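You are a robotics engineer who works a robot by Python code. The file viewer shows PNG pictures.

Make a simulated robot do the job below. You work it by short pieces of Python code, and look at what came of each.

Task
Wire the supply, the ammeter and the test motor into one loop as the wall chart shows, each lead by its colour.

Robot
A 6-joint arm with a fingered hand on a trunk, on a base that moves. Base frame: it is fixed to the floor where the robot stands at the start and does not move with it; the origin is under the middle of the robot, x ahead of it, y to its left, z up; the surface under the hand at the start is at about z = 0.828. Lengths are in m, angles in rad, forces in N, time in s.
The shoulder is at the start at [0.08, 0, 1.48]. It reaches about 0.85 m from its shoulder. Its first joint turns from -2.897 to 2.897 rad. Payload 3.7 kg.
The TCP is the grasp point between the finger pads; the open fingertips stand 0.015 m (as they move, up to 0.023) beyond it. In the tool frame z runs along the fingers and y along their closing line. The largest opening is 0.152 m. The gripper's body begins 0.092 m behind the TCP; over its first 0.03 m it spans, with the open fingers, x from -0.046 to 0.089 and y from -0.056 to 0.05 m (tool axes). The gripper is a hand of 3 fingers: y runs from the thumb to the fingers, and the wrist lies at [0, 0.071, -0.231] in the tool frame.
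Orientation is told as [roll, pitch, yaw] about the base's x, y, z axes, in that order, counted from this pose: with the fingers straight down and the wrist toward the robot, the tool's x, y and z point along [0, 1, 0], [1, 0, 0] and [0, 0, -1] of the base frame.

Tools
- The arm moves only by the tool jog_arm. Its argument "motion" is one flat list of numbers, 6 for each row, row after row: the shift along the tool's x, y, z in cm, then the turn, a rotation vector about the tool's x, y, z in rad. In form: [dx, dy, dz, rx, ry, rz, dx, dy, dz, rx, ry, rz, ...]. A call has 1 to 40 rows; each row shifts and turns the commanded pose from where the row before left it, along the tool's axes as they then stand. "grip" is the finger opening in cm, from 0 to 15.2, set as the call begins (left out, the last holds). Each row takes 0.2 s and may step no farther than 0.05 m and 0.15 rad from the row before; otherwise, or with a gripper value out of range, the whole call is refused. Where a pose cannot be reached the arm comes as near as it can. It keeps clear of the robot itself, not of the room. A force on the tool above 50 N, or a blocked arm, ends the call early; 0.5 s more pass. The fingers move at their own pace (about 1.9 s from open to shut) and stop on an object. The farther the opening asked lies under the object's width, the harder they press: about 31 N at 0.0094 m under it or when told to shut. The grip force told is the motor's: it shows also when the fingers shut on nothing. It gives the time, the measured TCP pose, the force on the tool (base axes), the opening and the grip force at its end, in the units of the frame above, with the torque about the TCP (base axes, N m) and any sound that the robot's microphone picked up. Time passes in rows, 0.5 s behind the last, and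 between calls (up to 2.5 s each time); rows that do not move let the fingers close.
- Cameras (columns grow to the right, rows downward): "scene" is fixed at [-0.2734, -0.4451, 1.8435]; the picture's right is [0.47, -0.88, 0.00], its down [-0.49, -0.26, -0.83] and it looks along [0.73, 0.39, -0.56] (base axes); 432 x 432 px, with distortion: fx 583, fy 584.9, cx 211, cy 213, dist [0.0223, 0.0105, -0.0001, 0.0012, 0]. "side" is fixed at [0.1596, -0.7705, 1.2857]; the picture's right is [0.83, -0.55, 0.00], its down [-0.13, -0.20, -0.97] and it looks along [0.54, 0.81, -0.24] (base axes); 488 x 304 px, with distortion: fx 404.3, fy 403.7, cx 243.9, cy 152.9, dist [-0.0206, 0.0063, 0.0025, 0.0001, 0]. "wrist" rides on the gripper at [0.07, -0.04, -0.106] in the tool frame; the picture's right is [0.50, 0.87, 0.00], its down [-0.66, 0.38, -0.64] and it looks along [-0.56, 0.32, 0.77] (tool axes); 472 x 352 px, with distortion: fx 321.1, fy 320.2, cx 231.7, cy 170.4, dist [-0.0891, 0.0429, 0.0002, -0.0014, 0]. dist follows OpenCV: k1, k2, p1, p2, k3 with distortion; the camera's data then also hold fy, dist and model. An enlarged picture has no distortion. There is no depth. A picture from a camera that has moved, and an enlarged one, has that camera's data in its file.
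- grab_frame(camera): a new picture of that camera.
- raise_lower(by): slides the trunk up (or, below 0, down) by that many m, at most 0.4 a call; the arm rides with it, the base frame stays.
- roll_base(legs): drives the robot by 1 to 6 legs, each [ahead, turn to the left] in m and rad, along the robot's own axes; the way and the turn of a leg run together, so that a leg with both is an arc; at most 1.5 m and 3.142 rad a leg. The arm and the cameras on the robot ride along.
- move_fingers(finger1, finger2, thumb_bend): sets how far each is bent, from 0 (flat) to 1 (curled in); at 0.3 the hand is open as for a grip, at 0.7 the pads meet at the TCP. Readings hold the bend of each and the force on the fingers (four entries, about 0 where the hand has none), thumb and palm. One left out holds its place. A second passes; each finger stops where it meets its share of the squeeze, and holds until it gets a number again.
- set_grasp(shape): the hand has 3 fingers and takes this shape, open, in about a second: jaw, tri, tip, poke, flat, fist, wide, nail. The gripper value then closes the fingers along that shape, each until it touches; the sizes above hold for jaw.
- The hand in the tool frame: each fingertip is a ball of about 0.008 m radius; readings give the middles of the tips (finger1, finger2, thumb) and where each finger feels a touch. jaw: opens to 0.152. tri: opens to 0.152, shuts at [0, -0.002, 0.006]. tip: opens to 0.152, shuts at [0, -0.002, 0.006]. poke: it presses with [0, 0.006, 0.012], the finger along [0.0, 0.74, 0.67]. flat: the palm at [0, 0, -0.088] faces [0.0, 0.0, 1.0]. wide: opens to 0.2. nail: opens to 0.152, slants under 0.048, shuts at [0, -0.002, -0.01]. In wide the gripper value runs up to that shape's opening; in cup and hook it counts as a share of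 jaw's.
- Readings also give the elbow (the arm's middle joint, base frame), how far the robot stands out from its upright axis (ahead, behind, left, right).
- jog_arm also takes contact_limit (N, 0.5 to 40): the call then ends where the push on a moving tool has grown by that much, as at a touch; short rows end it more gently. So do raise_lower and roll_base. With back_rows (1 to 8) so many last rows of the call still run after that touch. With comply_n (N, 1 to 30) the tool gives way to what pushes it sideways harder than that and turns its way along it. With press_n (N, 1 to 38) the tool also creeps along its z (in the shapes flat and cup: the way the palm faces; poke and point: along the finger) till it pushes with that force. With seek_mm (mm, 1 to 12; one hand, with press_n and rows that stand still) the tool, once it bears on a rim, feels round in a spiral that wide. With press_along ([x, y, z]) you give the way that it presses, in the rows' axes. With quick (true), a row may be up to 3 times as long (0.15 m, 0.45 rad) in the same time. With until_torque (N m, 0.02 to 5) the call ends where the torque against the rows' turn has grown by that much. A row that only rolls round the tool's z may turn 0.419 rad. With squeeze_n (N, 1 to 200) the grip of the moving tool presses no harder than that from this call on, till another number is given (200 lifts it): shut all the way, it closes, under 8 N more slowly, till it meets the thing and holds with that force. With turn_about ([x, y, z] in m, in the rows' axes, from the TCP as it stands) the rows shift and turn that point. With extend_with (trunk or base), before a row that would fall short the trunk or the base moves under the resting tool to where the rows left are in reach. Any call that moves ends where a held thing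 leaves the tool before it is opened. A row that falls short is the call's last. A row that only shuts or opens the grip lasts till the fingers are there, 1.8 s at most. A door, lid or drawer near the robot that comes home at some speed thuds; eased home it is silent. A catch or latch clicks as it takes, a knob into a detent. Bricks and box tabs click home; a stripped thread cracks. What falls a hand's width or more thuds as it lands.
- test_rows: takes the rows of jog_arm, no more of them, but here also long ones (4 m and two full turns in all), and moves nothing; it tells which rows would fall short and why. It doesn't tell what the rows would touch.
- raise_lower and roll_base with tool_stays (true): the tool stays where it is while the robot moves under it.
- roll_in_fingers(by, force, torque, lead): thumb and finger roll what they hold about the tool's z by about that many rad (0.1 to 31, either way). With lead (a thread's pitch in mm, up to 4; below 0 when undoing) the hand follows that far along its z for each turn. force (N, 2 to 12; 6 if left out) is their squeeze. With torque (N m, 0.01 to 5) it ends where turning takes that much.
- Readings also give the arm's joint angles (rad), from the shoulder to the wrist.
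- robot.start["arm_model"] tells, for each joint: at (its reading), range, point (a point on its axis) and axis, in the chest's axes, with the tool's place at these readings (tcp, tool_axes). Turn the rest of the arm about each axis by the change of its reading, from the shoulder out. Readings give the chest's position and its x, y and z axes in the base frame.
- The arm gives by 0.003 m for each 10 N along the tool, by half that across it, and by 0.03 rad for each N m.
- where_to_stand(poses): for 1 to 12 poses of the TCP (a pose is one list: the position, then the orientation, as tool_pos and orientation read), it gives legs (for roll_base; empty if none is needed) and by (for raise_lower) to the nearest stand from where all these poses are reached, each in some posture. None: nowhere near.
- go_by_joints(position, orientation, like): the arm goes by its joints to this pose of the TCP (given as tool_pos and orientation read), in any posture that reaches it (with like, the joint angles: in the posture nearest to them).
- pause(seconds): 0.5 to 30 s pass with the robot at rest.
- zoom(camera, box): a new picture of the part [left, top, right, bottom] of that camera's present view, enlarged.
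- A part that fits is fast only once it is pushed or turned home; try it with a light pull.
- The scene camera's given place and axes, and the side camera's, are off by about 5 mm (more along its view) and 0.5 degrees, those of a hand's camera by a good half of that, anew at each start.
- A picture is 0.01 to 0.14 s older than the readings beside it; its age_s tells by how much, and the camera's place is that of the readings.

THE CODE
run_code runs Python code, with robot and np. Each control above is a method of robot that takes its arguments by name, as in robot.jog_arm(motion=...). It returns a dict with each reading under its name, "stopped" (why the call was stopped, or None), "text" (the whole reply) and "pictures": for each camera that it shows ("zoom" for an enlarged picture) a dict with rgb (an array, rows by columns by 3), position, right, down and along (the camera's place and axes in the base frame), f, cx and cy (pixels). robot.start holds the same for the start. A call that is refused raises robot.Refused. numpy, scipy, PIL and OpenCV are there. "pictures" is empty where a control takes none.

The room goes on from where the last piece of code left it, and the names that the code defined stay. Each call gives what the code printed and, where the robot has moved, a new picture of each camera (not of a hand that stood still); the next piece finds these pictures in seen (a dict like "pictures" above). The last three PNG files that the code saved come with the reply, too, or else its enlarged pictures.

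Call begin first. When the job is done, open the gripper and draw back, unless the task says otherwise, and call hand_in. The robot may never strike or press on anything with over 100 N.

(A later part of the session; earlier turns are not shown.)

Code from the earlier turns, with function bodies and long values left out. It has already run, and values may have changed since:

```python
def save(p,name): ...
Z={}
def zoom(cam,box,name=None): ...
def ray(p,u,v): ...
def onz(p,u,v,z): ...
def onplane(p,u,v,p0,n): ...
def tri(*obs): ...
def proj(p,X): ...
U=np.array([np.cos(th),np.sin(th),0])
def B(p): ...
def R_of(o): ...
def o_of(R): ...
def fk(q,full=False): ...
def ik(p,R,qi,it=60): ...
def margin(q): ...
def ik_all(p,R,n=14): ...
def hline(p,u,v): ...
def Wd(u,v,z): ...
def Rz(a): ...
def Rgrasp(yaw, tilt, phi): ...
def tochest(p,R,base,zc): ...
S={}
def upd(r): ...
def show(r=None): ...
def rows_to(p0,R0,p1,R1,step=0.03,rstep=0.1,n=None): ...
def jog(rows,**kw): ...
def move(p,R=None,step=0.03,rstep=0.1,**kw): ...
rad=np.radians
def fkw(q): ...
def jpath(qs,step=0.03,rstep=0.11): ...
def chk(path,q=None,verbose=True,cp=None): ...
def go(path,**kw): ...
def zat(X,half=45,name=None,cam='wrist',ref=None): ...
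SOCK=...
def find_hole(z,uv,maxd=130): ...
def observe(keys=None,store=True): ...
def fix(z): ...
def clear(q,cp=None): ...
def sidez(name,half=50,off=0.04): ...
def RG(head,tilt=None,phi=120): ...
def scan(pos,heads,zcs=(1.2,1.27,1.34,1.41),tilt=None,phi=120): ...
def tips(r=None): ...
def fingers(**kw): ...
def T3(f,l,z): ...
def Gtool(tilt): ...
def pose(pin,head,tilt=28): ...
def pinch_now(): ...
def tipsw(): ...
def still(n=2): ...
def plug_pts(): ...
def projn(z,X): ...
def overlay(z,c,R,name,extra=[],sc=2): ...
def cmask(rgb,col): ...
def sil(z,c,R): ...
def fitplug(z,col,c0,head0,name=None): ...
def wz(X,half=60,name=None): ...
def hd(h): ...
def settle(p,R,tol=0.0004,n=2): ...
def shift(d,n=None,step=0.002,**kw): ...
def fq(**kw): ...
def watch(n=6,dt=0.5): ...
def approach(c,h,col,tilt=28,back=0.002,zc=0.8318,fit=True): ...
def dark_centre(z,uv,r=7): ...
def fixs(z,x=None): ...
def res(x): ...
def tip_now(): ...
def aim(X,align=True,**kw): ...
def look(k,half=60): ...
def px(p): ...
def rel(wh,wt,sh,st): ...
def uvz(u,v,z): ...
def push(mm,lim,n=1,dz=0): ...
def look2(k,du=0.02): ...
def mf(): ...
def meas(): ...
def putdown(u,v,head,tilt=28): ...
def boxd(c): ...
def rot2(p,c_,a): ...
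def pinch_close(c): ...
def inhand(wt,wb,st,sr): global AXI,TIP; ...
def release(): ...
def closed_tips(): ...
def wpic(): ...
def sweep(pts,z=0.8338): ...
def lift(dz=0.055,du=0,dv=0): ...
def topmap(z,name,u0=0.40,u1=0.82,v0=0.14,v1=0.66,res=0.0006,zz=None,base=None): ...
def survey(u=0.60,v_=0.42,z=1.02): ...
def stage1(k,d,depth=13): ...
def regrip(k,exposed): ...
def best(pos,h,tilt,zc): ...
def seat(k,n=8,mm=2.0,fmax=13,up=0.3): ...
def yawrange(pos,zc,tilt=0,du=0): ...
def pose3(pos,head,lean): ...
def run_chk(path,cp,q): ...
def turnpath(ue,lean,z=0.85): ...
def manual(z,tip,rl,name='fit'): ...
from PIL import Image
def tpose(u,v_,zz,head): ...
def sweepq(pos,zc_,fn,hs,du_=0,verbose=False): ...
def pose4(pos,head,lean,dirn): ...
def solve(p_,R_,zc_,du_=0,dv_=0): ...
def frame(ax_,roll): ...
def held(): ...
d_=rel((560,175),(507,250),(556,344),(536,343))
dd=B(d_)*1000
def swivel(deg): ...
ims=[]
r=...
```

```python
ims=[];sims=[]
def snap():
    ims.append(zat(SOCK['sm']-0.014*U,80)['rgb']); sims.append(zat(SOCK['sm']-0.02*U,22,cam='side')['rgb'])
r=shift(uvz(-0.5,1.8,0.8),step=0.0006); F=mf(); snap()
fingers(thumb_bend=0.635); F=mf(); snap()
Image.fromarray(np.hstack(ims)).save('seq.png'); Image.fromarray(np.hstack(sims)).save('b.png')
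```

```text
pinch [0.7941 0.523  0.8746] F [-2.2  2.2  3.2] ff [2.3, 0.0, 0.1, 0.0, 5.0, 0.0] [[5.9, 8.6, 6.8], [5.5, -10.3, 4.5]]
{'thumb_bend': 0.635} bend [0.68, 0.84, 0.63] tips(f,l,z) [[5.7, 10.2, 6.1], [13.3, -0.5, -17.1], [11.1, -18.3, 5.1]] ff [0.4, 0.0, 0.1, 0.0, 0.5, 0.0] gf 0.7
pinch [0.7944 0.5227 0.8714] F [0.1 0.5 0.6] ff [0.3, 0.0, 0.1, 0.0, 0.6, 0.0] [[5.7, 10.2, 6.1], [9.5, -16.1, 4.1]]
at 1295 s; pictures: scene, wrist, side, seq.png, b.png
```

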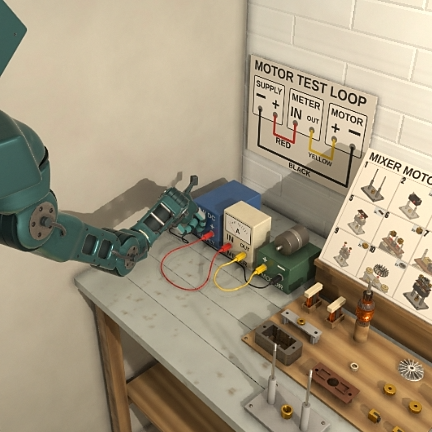

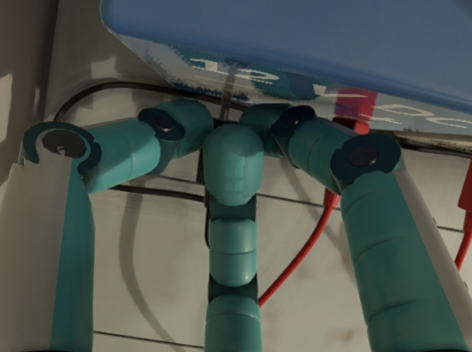

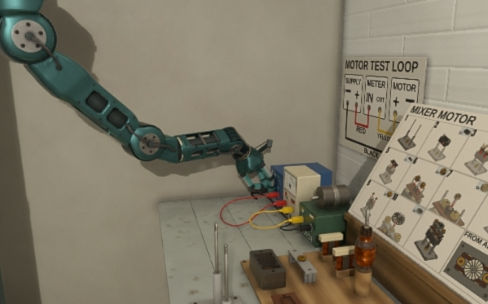

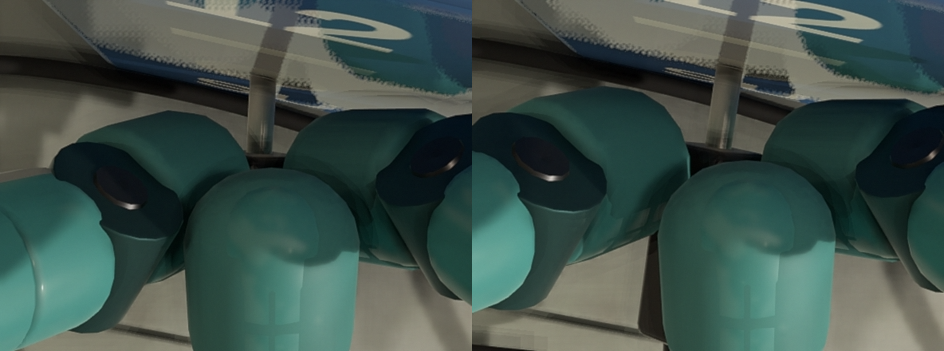

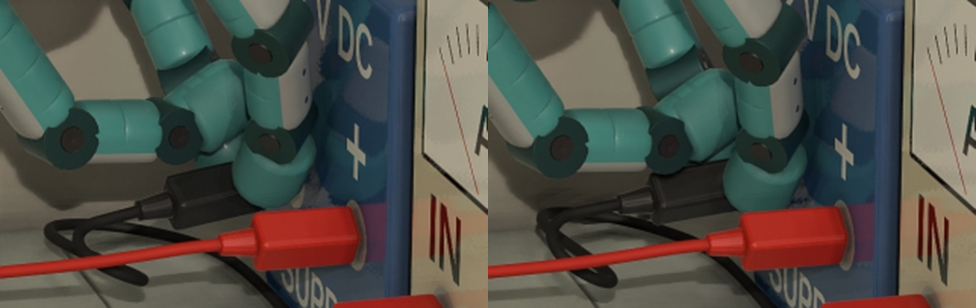

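```python
ims=[];sims=[]
r=shift(uvz(0,0,7),step=0.001); F=mf(); snap()
r=shift(uvz(-10,0,2),step=0.001); F=mf()
fingers(finger1=0.625,thumb_bend=0.625); snap()
go([pose(SOCK['sm']-0.052*U+[0,0,0.016],0,28)],step=0.002,rstep=0.03); snap()
Image.fromarray(np.hstack(ims)).save('seq.png'); look2('sm',0.03)
```

```text
STOPPED: stopped in row 1: the held thing left the tool; the commanded pose is now the measured one
pinch [0.7943 0.5221 0.8712] F [0.2 0.6 0.7] ff [0.1, 0.0, 0.1, 0.0, 0.4, 0.1] [[5.7, 10.2, 6.1], [10.7, -17.1, 5.2]]
pinch [0.7839 0.5208 0.8723] F [0.1 0.  0. ] ff [0.0, 0.0, 0.0, 0.0, 0.0, 0.1] [[5.7, 10.2, 6.1], [11.6, -18.6, 5.7]]
{'finger1': 0.625, 'thumb_bend': 0.625} bend [0.62, 0.84, 0.62] tips(f,l,z) [[10.6, 20.7, 6.1], [13.3, -0.5, -17.1], [12.4, -20.7, 6.0]] ff [0.0, 0.0, 0.1, 0.1, 0.0, 0.0] gf 0.1
ok margin 0.72 wall 0.036 palm top 0.100 palm sing 0.75 q [-0.46  0.56  0.    1.18  0.31 -0.76  2.28]
uvz [0.7451 0.5292 0.8829] o [0.433, 0.24, -2.382] F [-1.1, 0.0, 0.1] mean None grip 0.0261 0.1 q [-0.463, 0.553, 0.0, 1.187, 0.307, -0.757, 2.285]
at 1305 s; pictures: scene, wrist, side, seq.png, lw.png, ls.png
```

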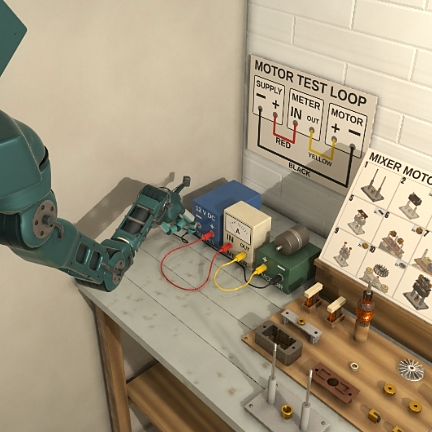

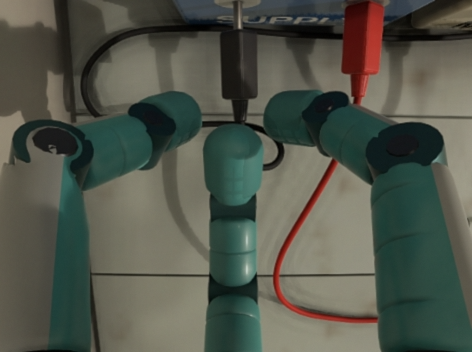

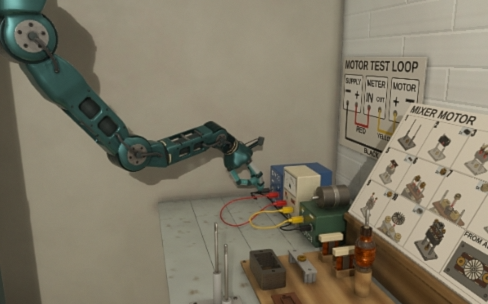

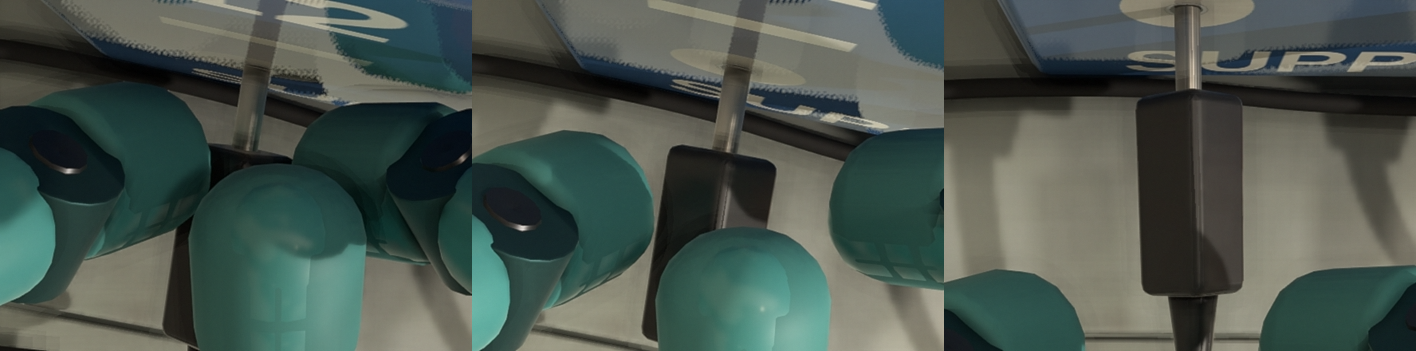

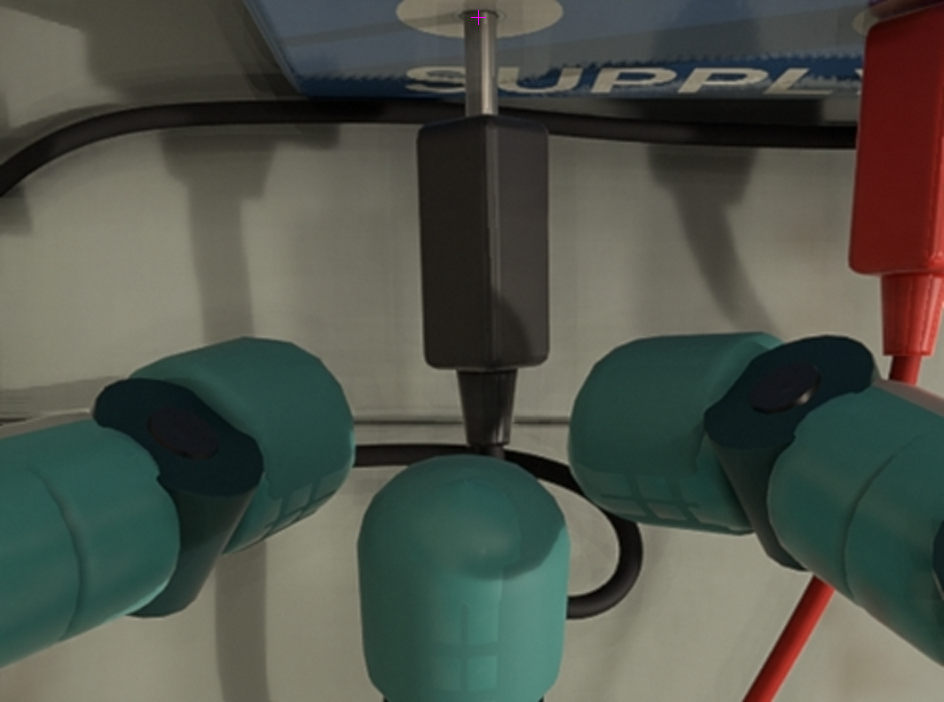

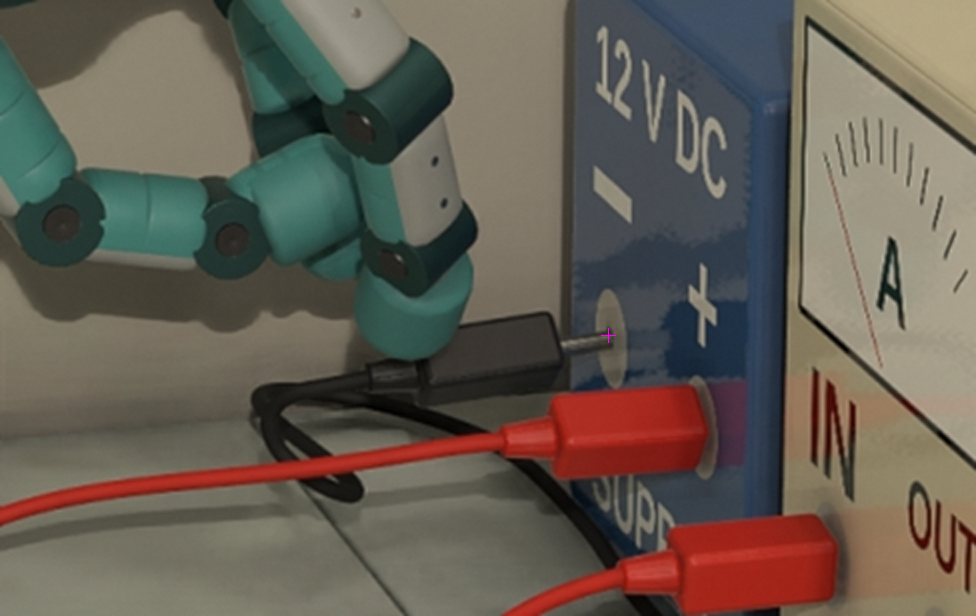

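```python
Se,e1=tri((Z['lw'],*px((487,445))),(Z['ls'],*px((370,378)))); Hh,e2=tri((Z['lw'],*px((481,17))),(Z['ls'],*px((609,338))))
print(B(Se),e1,B(Hh),e2,np.linalg.norm(Hh-Se)-0.04)
ax_=(Hh-Se)/np.linalg.norm(Hh-Se)
g=Se+0.0025*ax_+[0,0,-0.0012]
fingers(finger1=0.635,thumb_bend=0.635)
for tgt in [g+[0,0,0.006],g,g]:
    r=move(*pose(tgt,0),step=0.002,rstep=0.02,contact_limit=3)
print(B(pinch_now()),B(g)); mf()
fingers(finger1=0.662,thumb_bend=0.662); look2('sm',0.03)
```

```text
[0.7562 0.5262 0.8611] [0.0007 0.0007] [0.8075 0.5279 0.8649] [0.0001 0.0001] 0.011525520542278678
{'finger1': 0.635, 'thumb_bend': 0.635} bend [0.63, 0.84, 0.63] tips(f,l,z) [[10.9, 18.3, 6.4], [13.3, -0.5, -17.1], [10.8, -18.3, 5.5]] ff [0.1, 0.0, 0.0, 0.1, 0.0, 0.0] gf 0.0
[0.7599 0.5265 0.8599] [0.7587 0.5263 0.8601]
pinch [0.7599 0.5264 0.8599] F [-0.3 -0.  -0. ] ff [0.1, 0.0, 0.0, 0.0, 0.0, 0.1] [[10.9, 18.3, 6.4], [10.8, -18.3, 5.5]]
{'finger1': 0.662, 'thumb_bend': 0.662} bend [0.66, 0.84, 0.66] tips(f,l,z) [[7.6, 14.4, 6.0], [13.3, -0.5, -17.1], [7.5, -13.9, 6.2]] ff [0.1, 0.1, 0.0, 0.0, 0.1, 0.0] gf 0.1
at 1311 s; pictures: scene, wrist, side, lw.png, ls.png
```

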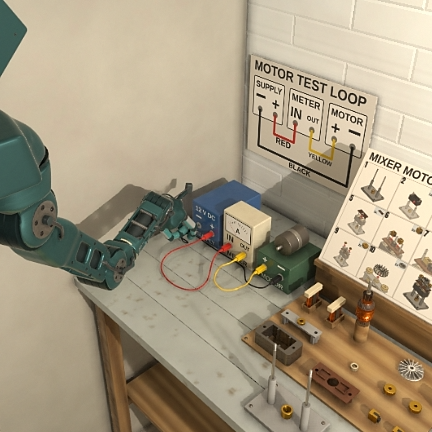

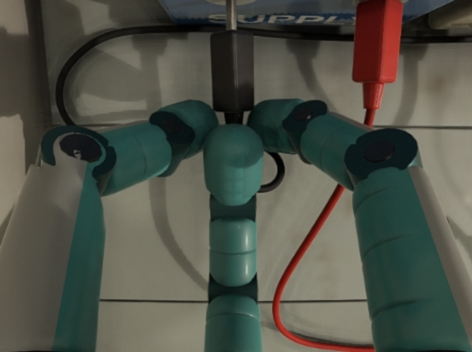

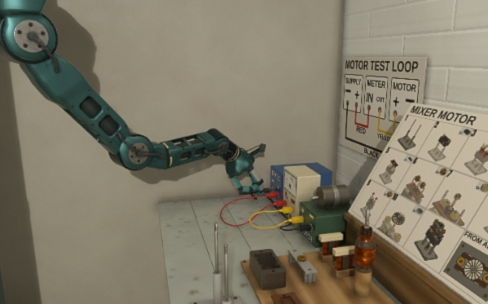

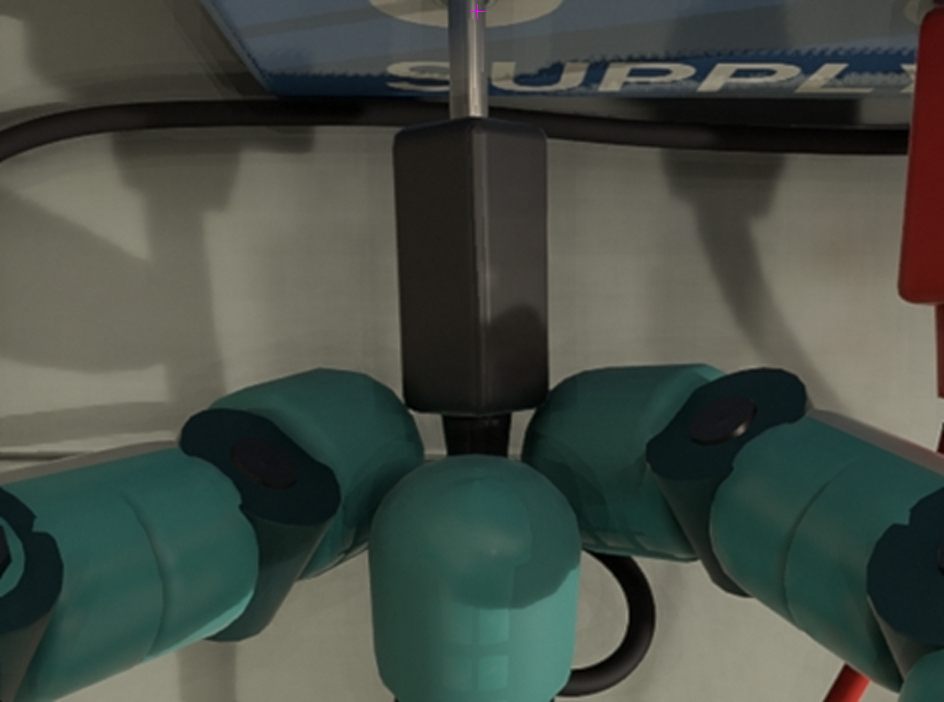

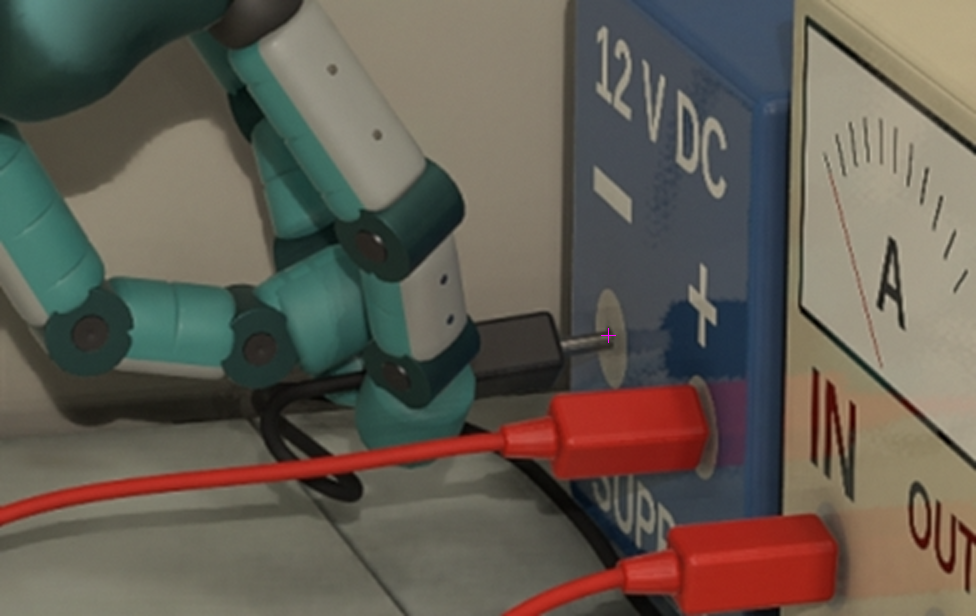

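```python
fingers(thumb_bend=0.69); fingers(finger1=0.70); F=mf()
r=shift(uvz(1.0,0.7,2.2),step=0.0007); F=mf()
r=shift(uvz(1.0,0.5,2.0),step=0.0007); F=mf()
look2('sm',0.02)
```

```text
{'thumb_bend': 0.69} bend [0.66, 0.84, 0.69] tips(f,l,z) [[7.6, 14.4, 6.0], [13.3, -0.5, -17.1], [4.8, -8.7, 5.4]] ff [0.0, 0.0, 0.0, 0.0, 0.0, 0.0] gf 0.4
{'finger1': 0.7} bend [0.71, 0.84, 0.69] tips(f,l,z) [[3.8, 6.5, 5.2], [13.3, -0.5, -17.1], [4.8, -8.7, 5.4]] ff [0.0, 0.0, 0.1, 0.1, 0.0, 0.0] gf 0.0
pinch [0.7599 0.5264 0.8599] F [ 0.2 -0.  -0.2] ff [0.3, 0.0, 0.0, 0.0, 0.1, 0.0] [[4.7, 6.7, 5.8], [4.8, -8.7, 5.4]]
pinch [0.7601 0.5268 0.8618] F [-0.6 -0.4  0. ] ff [0.2, 0.0, 0.1, 0.1, 0.2, 0.0] [[4.7, 6.7, 5.8], [4.8, -8.7, 5.4]]
pinch [0.7611 0.5272 0.8649] F [-0.5 -0.1 -0.2] ff [0.4, 0.0, 0.0, 0.0, 0.1, 0.0] [[5.0, 7.8, 5.8], [4.8, -8.7, 5.4]]
at 1318 s; pictures: scene, wrist, side, lw.png, ls.png
```

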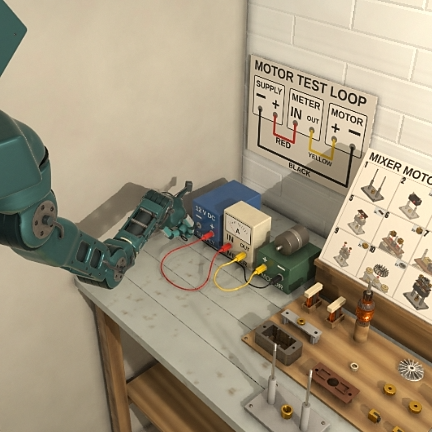

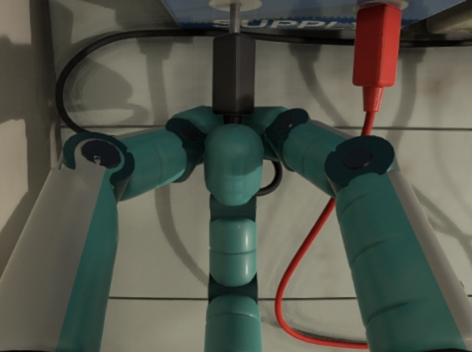

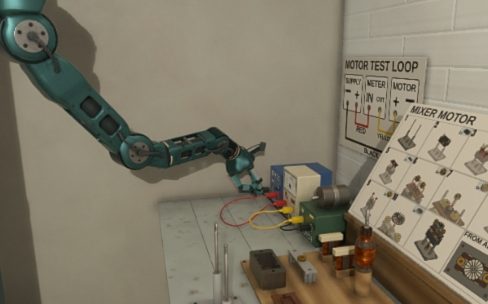

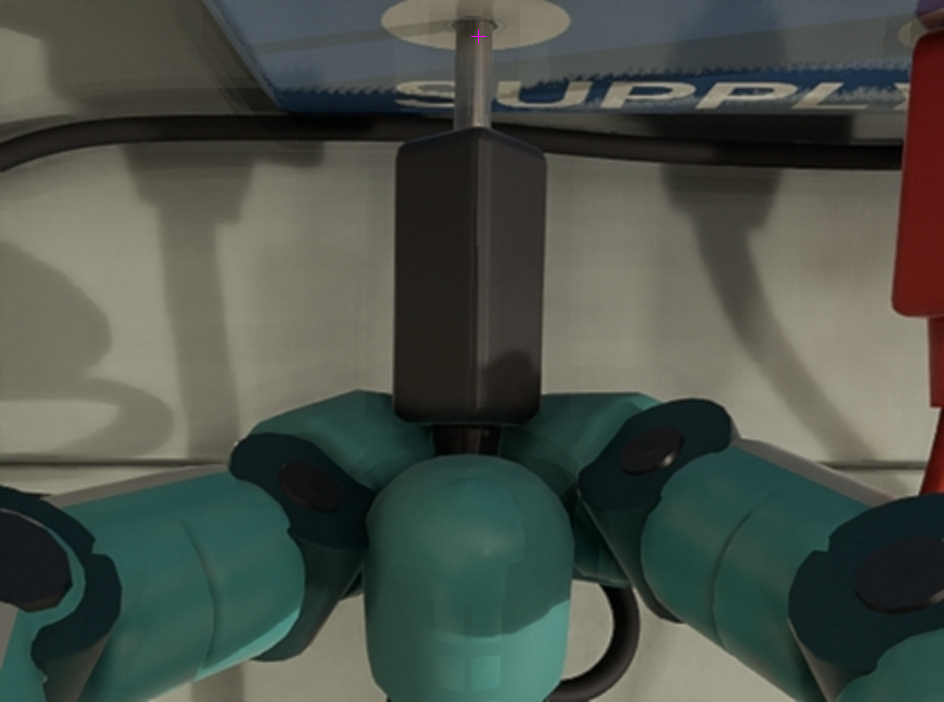

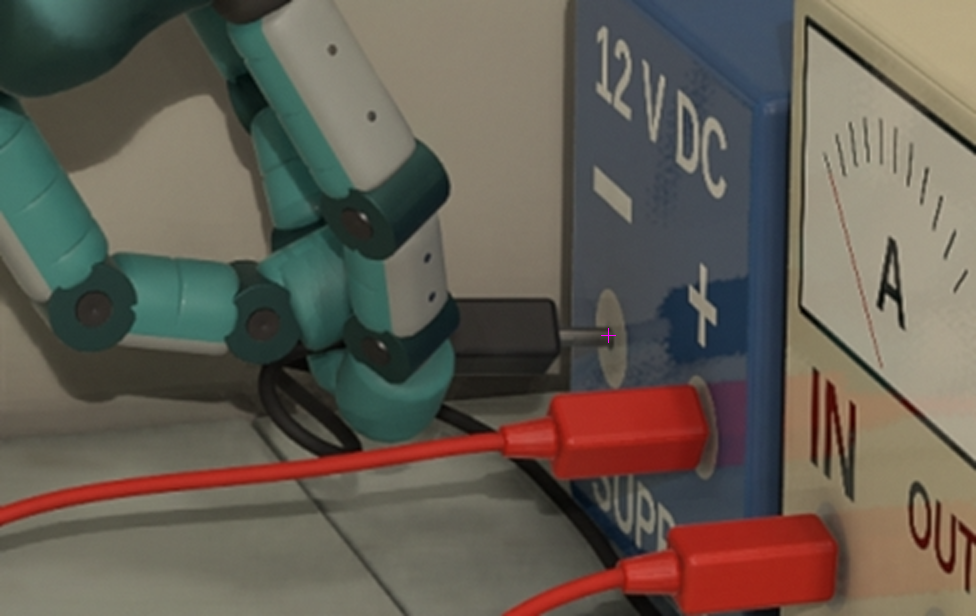

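```python
ims=[];sims=[]
r=shift(uvz(1.0,-0.5,-3.0),step=0.0007); F=mf(); snap()
for i in range(3):
    r=shift(uvz(1.8,0,0),step=0.0007,contact_limit=4); F=mf(); snap()
    if F[0]<-3.0 or r['stopped']: break
ims=ims[-3:]; sims=sims[-3:]
Image.fromarray(np.hstack(ims)).save('seq.png'); Image.fromarray(np.hstack(sims)).save('b.png')
```

```text
pinch [0.7612 0.5263 0.8617] F [-0.8 -0.4 -0.1] ff [0.5, 0.1, 0.1, 0.0, 0.3, 0.0] [[4.1, 6.4, 7.3], [4.8, -8.7, 5.4]]
STOPPED: stopped in row 2: the held thing left the tool; the commanded pose is now the measured one
pinch [0.7609 0.5264 0.8617] F [-0.7 -0.4 -0. ] ff [0.6, 0.0, 0.0, 0.1, 0.2, 0.0] [[4.0, 8.2, 6.2], [4.5, -8.5, 5.7]]
at 1322 s; pictures: scene, wrist, side, seq.png, b.png
```

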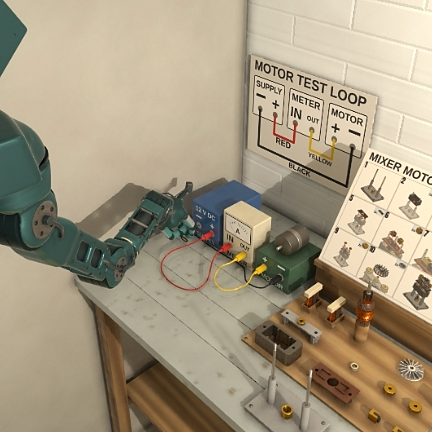

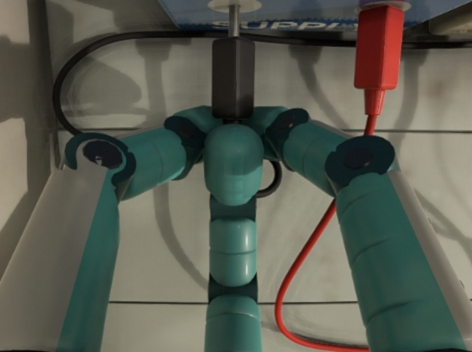

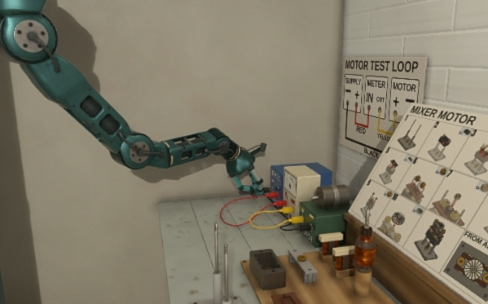

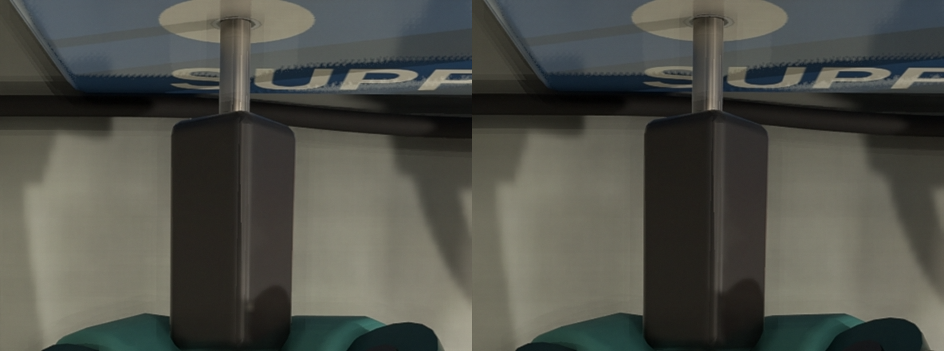

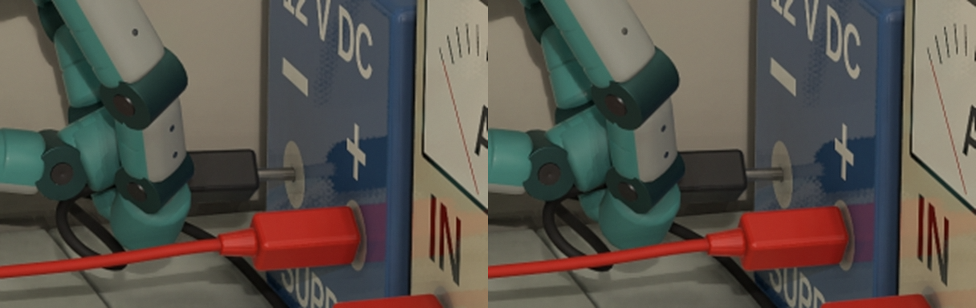

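```python
ims=[];sims=[]
for i in range(4):
    r=shift(uvz(1.8,0,0),step=0.0007,contact_limit=4); F=mf(); snap()
    if F[0]<-3.2: break
ims=ims[-3:]; sims=sims[-3:]
Image.fromarray(np.hstack(ims)).save('seq.png'); Image.fromarray(np.hstack(sims)).save('b.png')
```

```text
pinch [0.7639 0.5269 0.8606] F [-2.3 -0.3 -0.1] ff [1.4, 0.1, 0.0, 0.0, 0.2, 0.1] [[3.9, 6.9, 4.8], [4.5, -8.5, 5.7]]
pinch [0.7657 0.5273 0.862 ] F [-2.3 -0.2 -0.7] ff [1.7, 0.1, 0.1, 0.0, 0.3, 0.0] [[3.6, 6.7, 5.2], [5.2, -9.1, 6.6]]
pinch [0.7669 0.5278 0.861 ] F [-5.1 -0.2 -0.1] ff [2.8, 1.2, 0.1, 0.0, 2.0, 0.0] [[2.1, 3.1, 3.2], [5.2, -8.6, 7.1]]
at 1329 s; pictures: scene, wrist, side, seq.png, b.png
```

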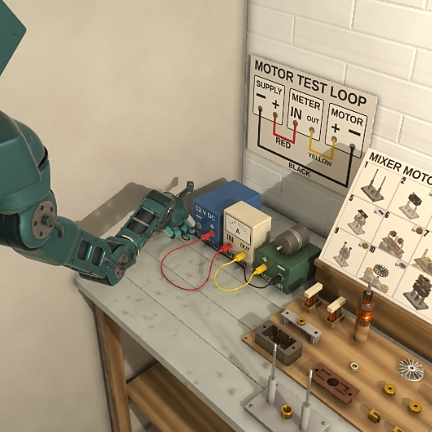

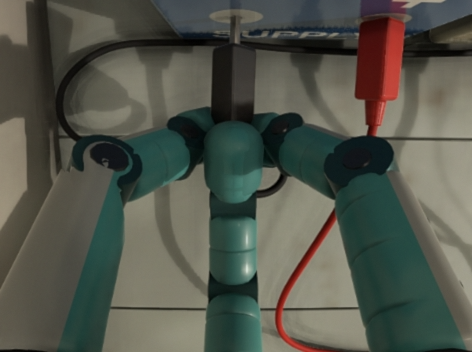

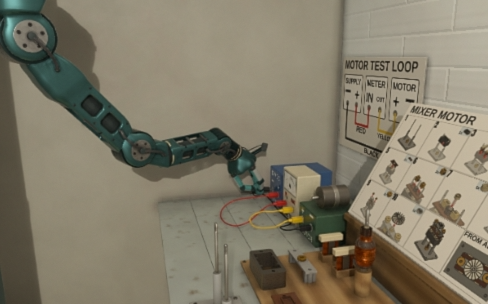

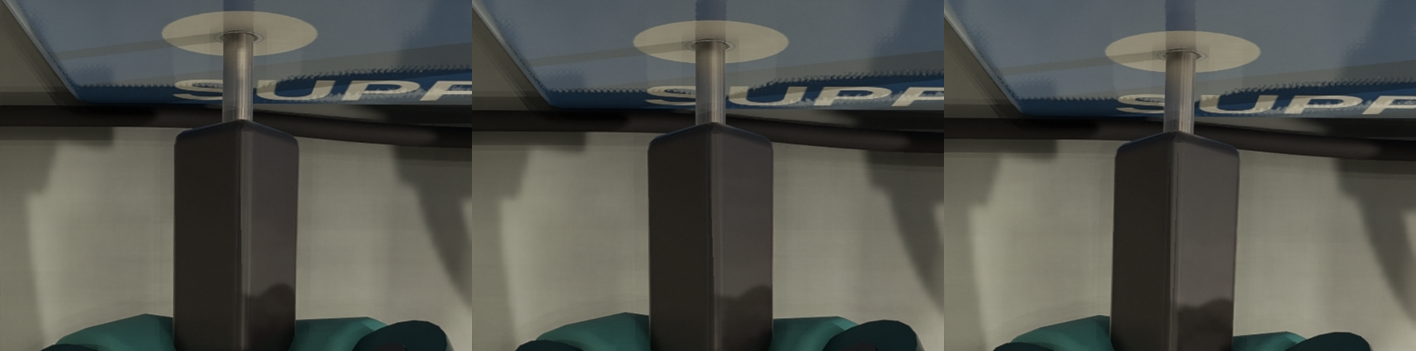

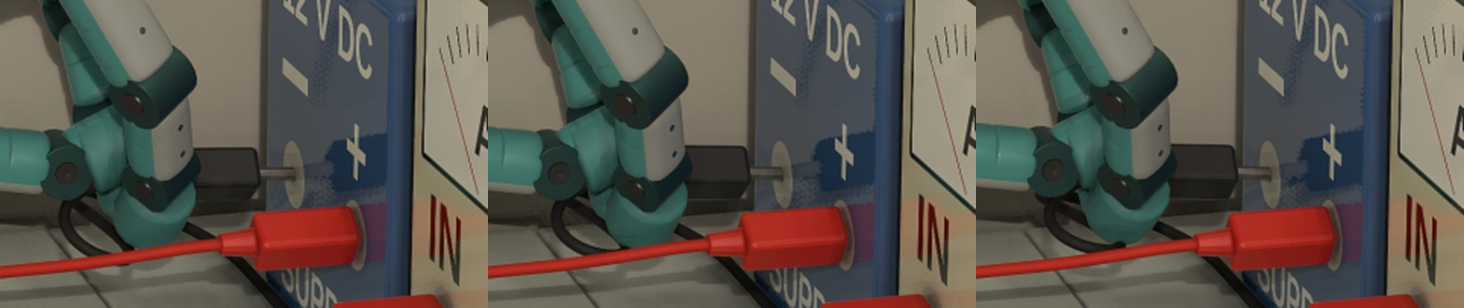

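```python
r=shift(uvz(-4.5,0,0),step=0.0008); F=mf()
fingers(finger1=0.65,thumb_bend=0.65); F=mf()
r=shift(uvz(-3,0,4.5),step=0.001); F=mf()
look2('sm',0.03)
b=zat(SOCK['sm']-0.035*U,16,cam='side'); Image.fromarray(b['rgb']).resize((976,616)).save('b.png')
```

```text
STOPPED: stopped in row 6: the held thing left the tool; the commanded pose is now the measured one
pinch [0.7637 0.5273 0.8616] F [-0.1 -0.  -0.3] ff [0.7, 0.0, 0.0, 0.0, 0.1, 0.0] [[5.6, 9.9, 4.5], [5.1, -9.6, 5.7]]
{'finger1': 0.65, 'thumb_bend': 0.65} bend [0.65, 0.84, 0.65] tips(f,l,z) [[10.2, 15.4, 5.3], [13.2, 0.3, -16.0], [8.9, -15.5, 6.2]] ff [1.3, 0.0, 0.0, 0.0, 1.2, 0.0] gf 0.9
pinch [0.7639 0.5273 0.862 ] F [-0.8 -0.2  0.1] ff [0.0, 0.0, 0.0, 0.1, 0.0, 0.1] [[9.5, 16.0, 7.2], [8.9, -15.5, 6.2]]
pinch [0.7614 0.5285 0.8648] F [-0.3 -0.   0.1] ff [0.0, 0.1, 0.0, 0.0, 0.0, 0.1] [[9.5, 16.0, 7.2], [8.9, -16.0, 6.8]]
at 1336 s; pictures: scene, wrist, side, lw.png, ls.png, b.png
```

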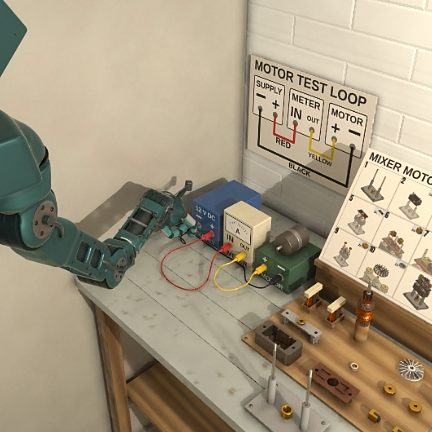

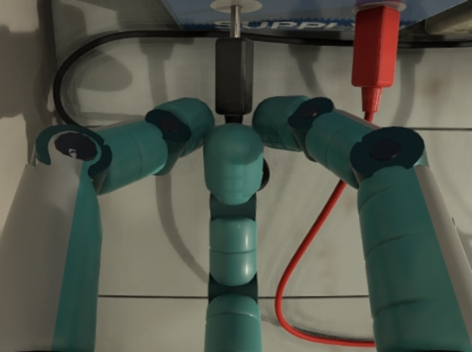

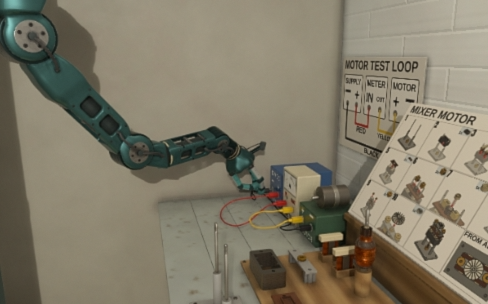

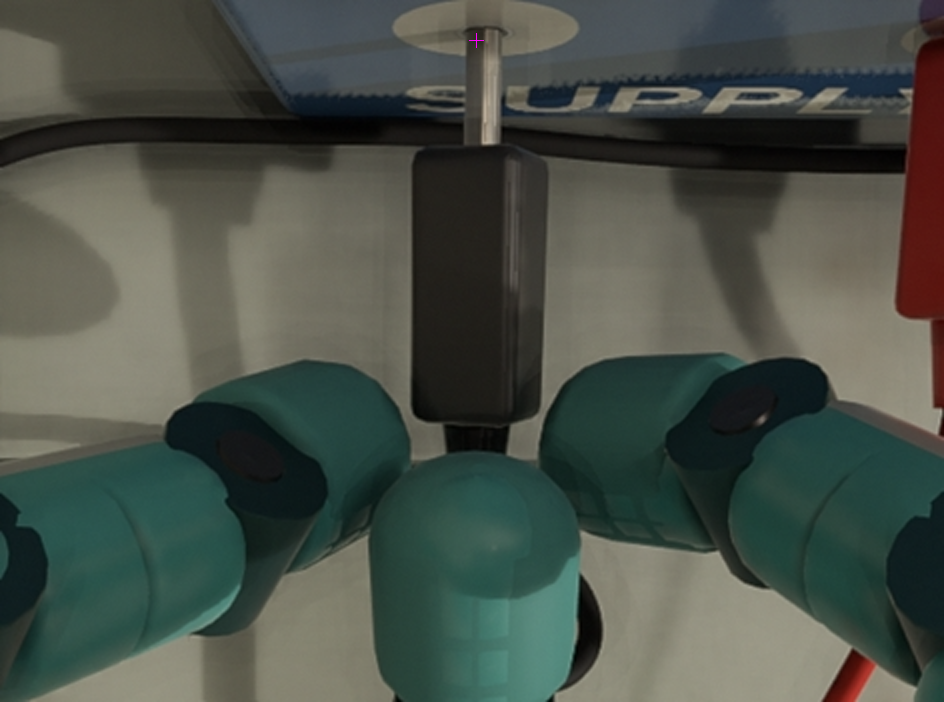

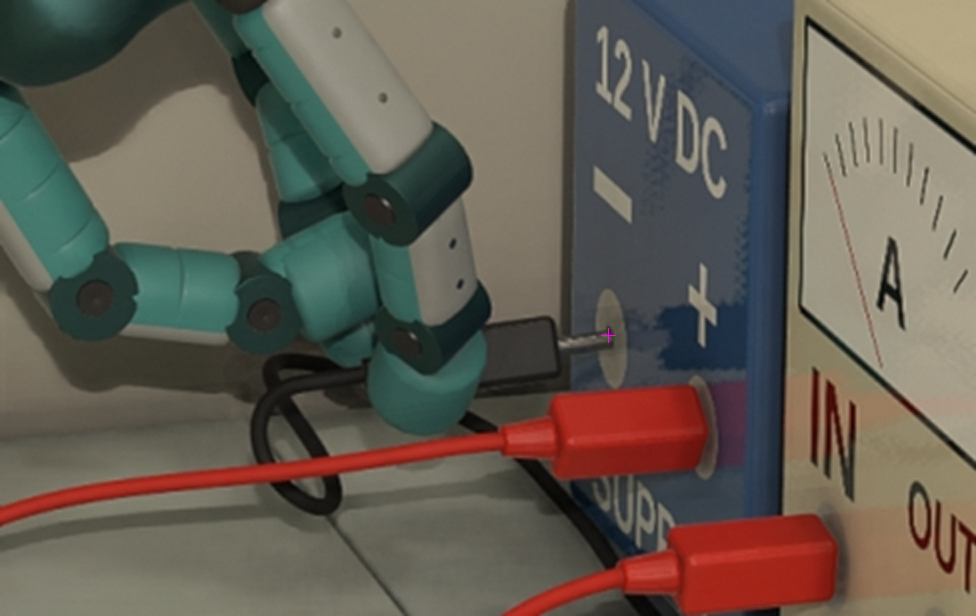

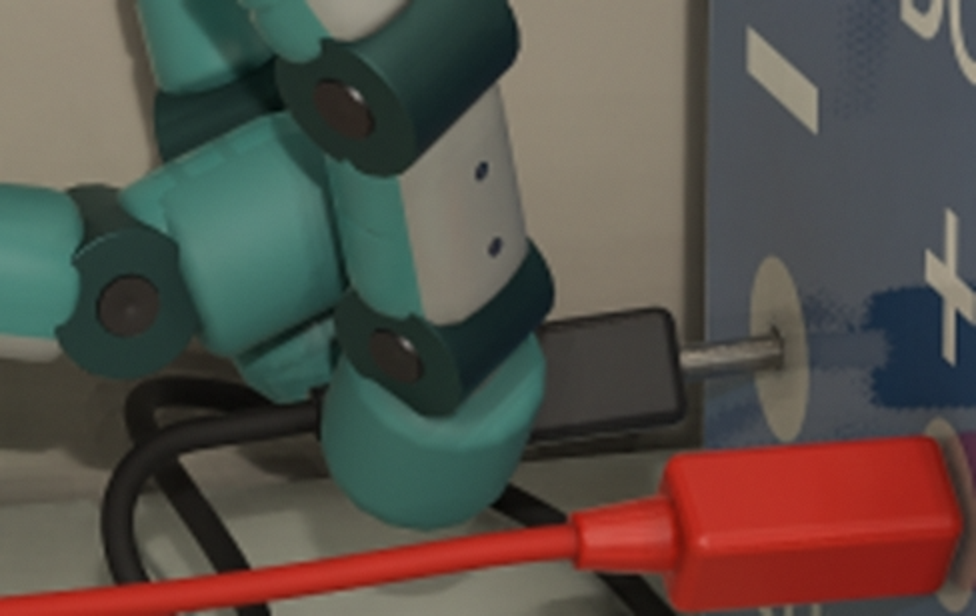

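```python
r=shift(uvz(-1.0,0,-3.2),step=0.0008); F=mf()
fingers(finger1=0.665,thumb_bend=0.665); F=mf()
look2('sm',0.03)
```

```text
pinch [0.7594 0.5273 0.864 ] F [ 0.2 -0.   0.1] ff [0.0, 0.0, 0.0, 0.1, 0.0, 0.0] [[9.5, 16.0, 7.2], [8.9, -16.0, 6.8]]
{'finger1': 0.665, 'thumb_bend': 0.665} bend [0.66, 0.84, 0.67] tips(f,l,z) [[8.2, 13.6, 6.8], [13.2, 0.3, -16.0], [7.4, -13.8, 6.4]] ff [0.0, 0.0, 0.0, 0.0, 0.0, 0.0] gf 0.0
pinch [0.7594 0.5273 0.8639] F [ 0.2  0.1 -0.2] ff [0.1, 0.1, 0.0, 0.0, 0.1, 0.1] [[8.2, 13.6, 6.8], [7.4, -13.8, 6.4]]
at 1341 s; pictures: scene, wrist, side, lw.png, ls.png
```

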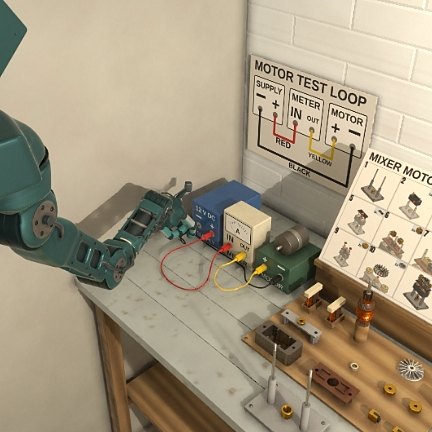

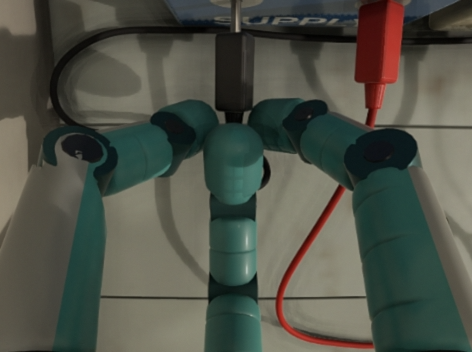

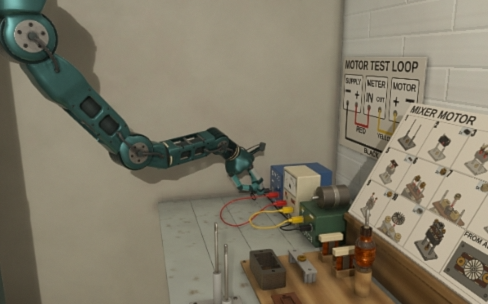

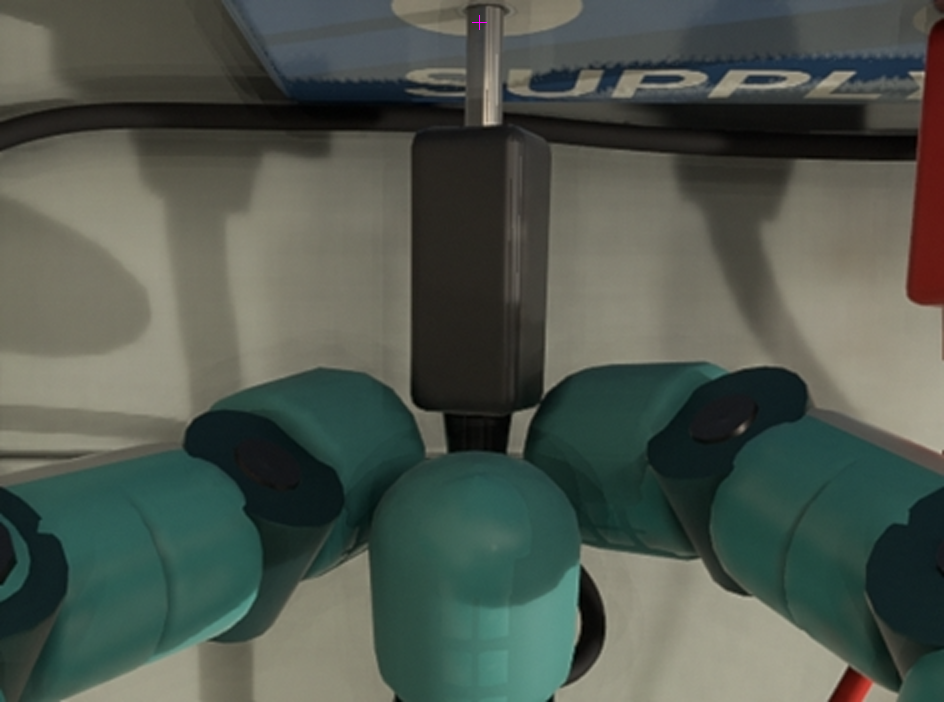

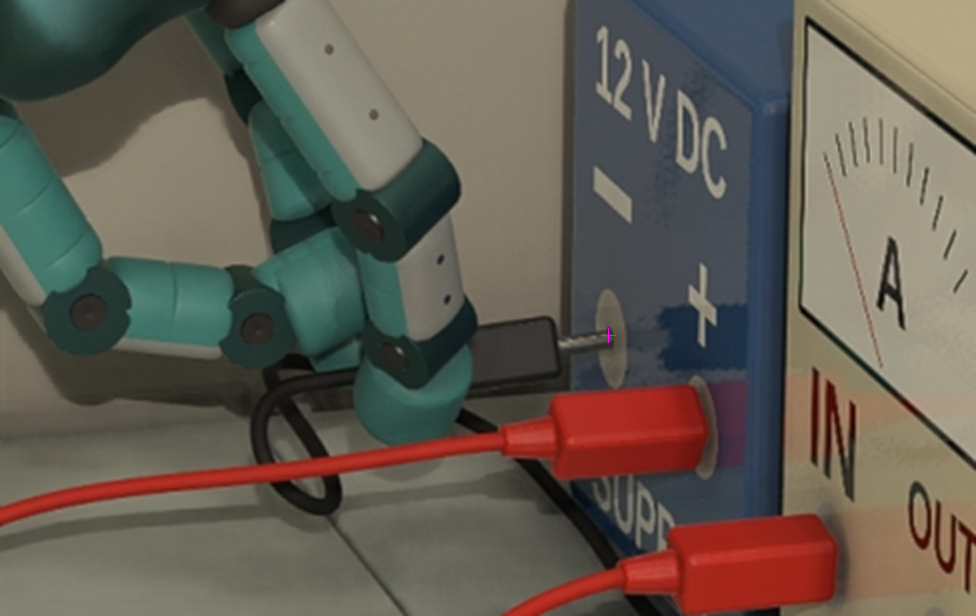

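```python
r=shift(uvz(0,0,-2.3),step=0.0008); F=mf()
sims=[fixs(zat(SOCK['sm']-0.03*U,25,cam='side'))['rgb']]
fingers(thumb_bend=0.69); fingers(finger1=0.70); F=mf()
sims.append(fixs(zat(SOCK['sm']-0.03*U,25,cam='side'))['rgb'])
Image.fromarray(np.hstack(sims)).resize((1464,462)).save('b.png')
look2('sm',0.03)
```

```text
pinch [0.7599 0.5281 0.8597] F [ 0.1 -0.3 -0. ] ff [0.1, 0.0, 0.0, 0.1, 0.1, 0.0] [[8.2, 13.6, 6.8], [7.4, -13.8, 6.4]]
{'thumb_bend': 0.69} bend [0.66, 0.84, 0.7] tips(f,l,z) [[8.2, 13.6, 6.8], [13.2, 0.3, -16.0], [4.5, -8.5, 6.7]] ff [0.2, 0.0, 0.1, 0.0, 0.0, 0.0] gf 0.0
{'finger1': 0.7} bend [0.7, 0.84, 0.7] tips(f,l,z) [[4.4, 8.9, 5.8], [13.2, 0.3, -16.0], [4.5, -8.5, 6.7]] ff [0.0, 0.1, 0.1, 0.0, 0.1, 0.0] gf 0.5
pinch [0.7598 0.5282 0.8596] F [-0.  -0.1  0.1] ff [0.1, 0.0, 0.1, 0.1, 0.2, 0.0] [[5.0, 8.2, 7.0], [4.7, -8.2, 6.6]]
at 1346 s; pictures: scene, wrist, side, b.png, lw.png, ls.png
```

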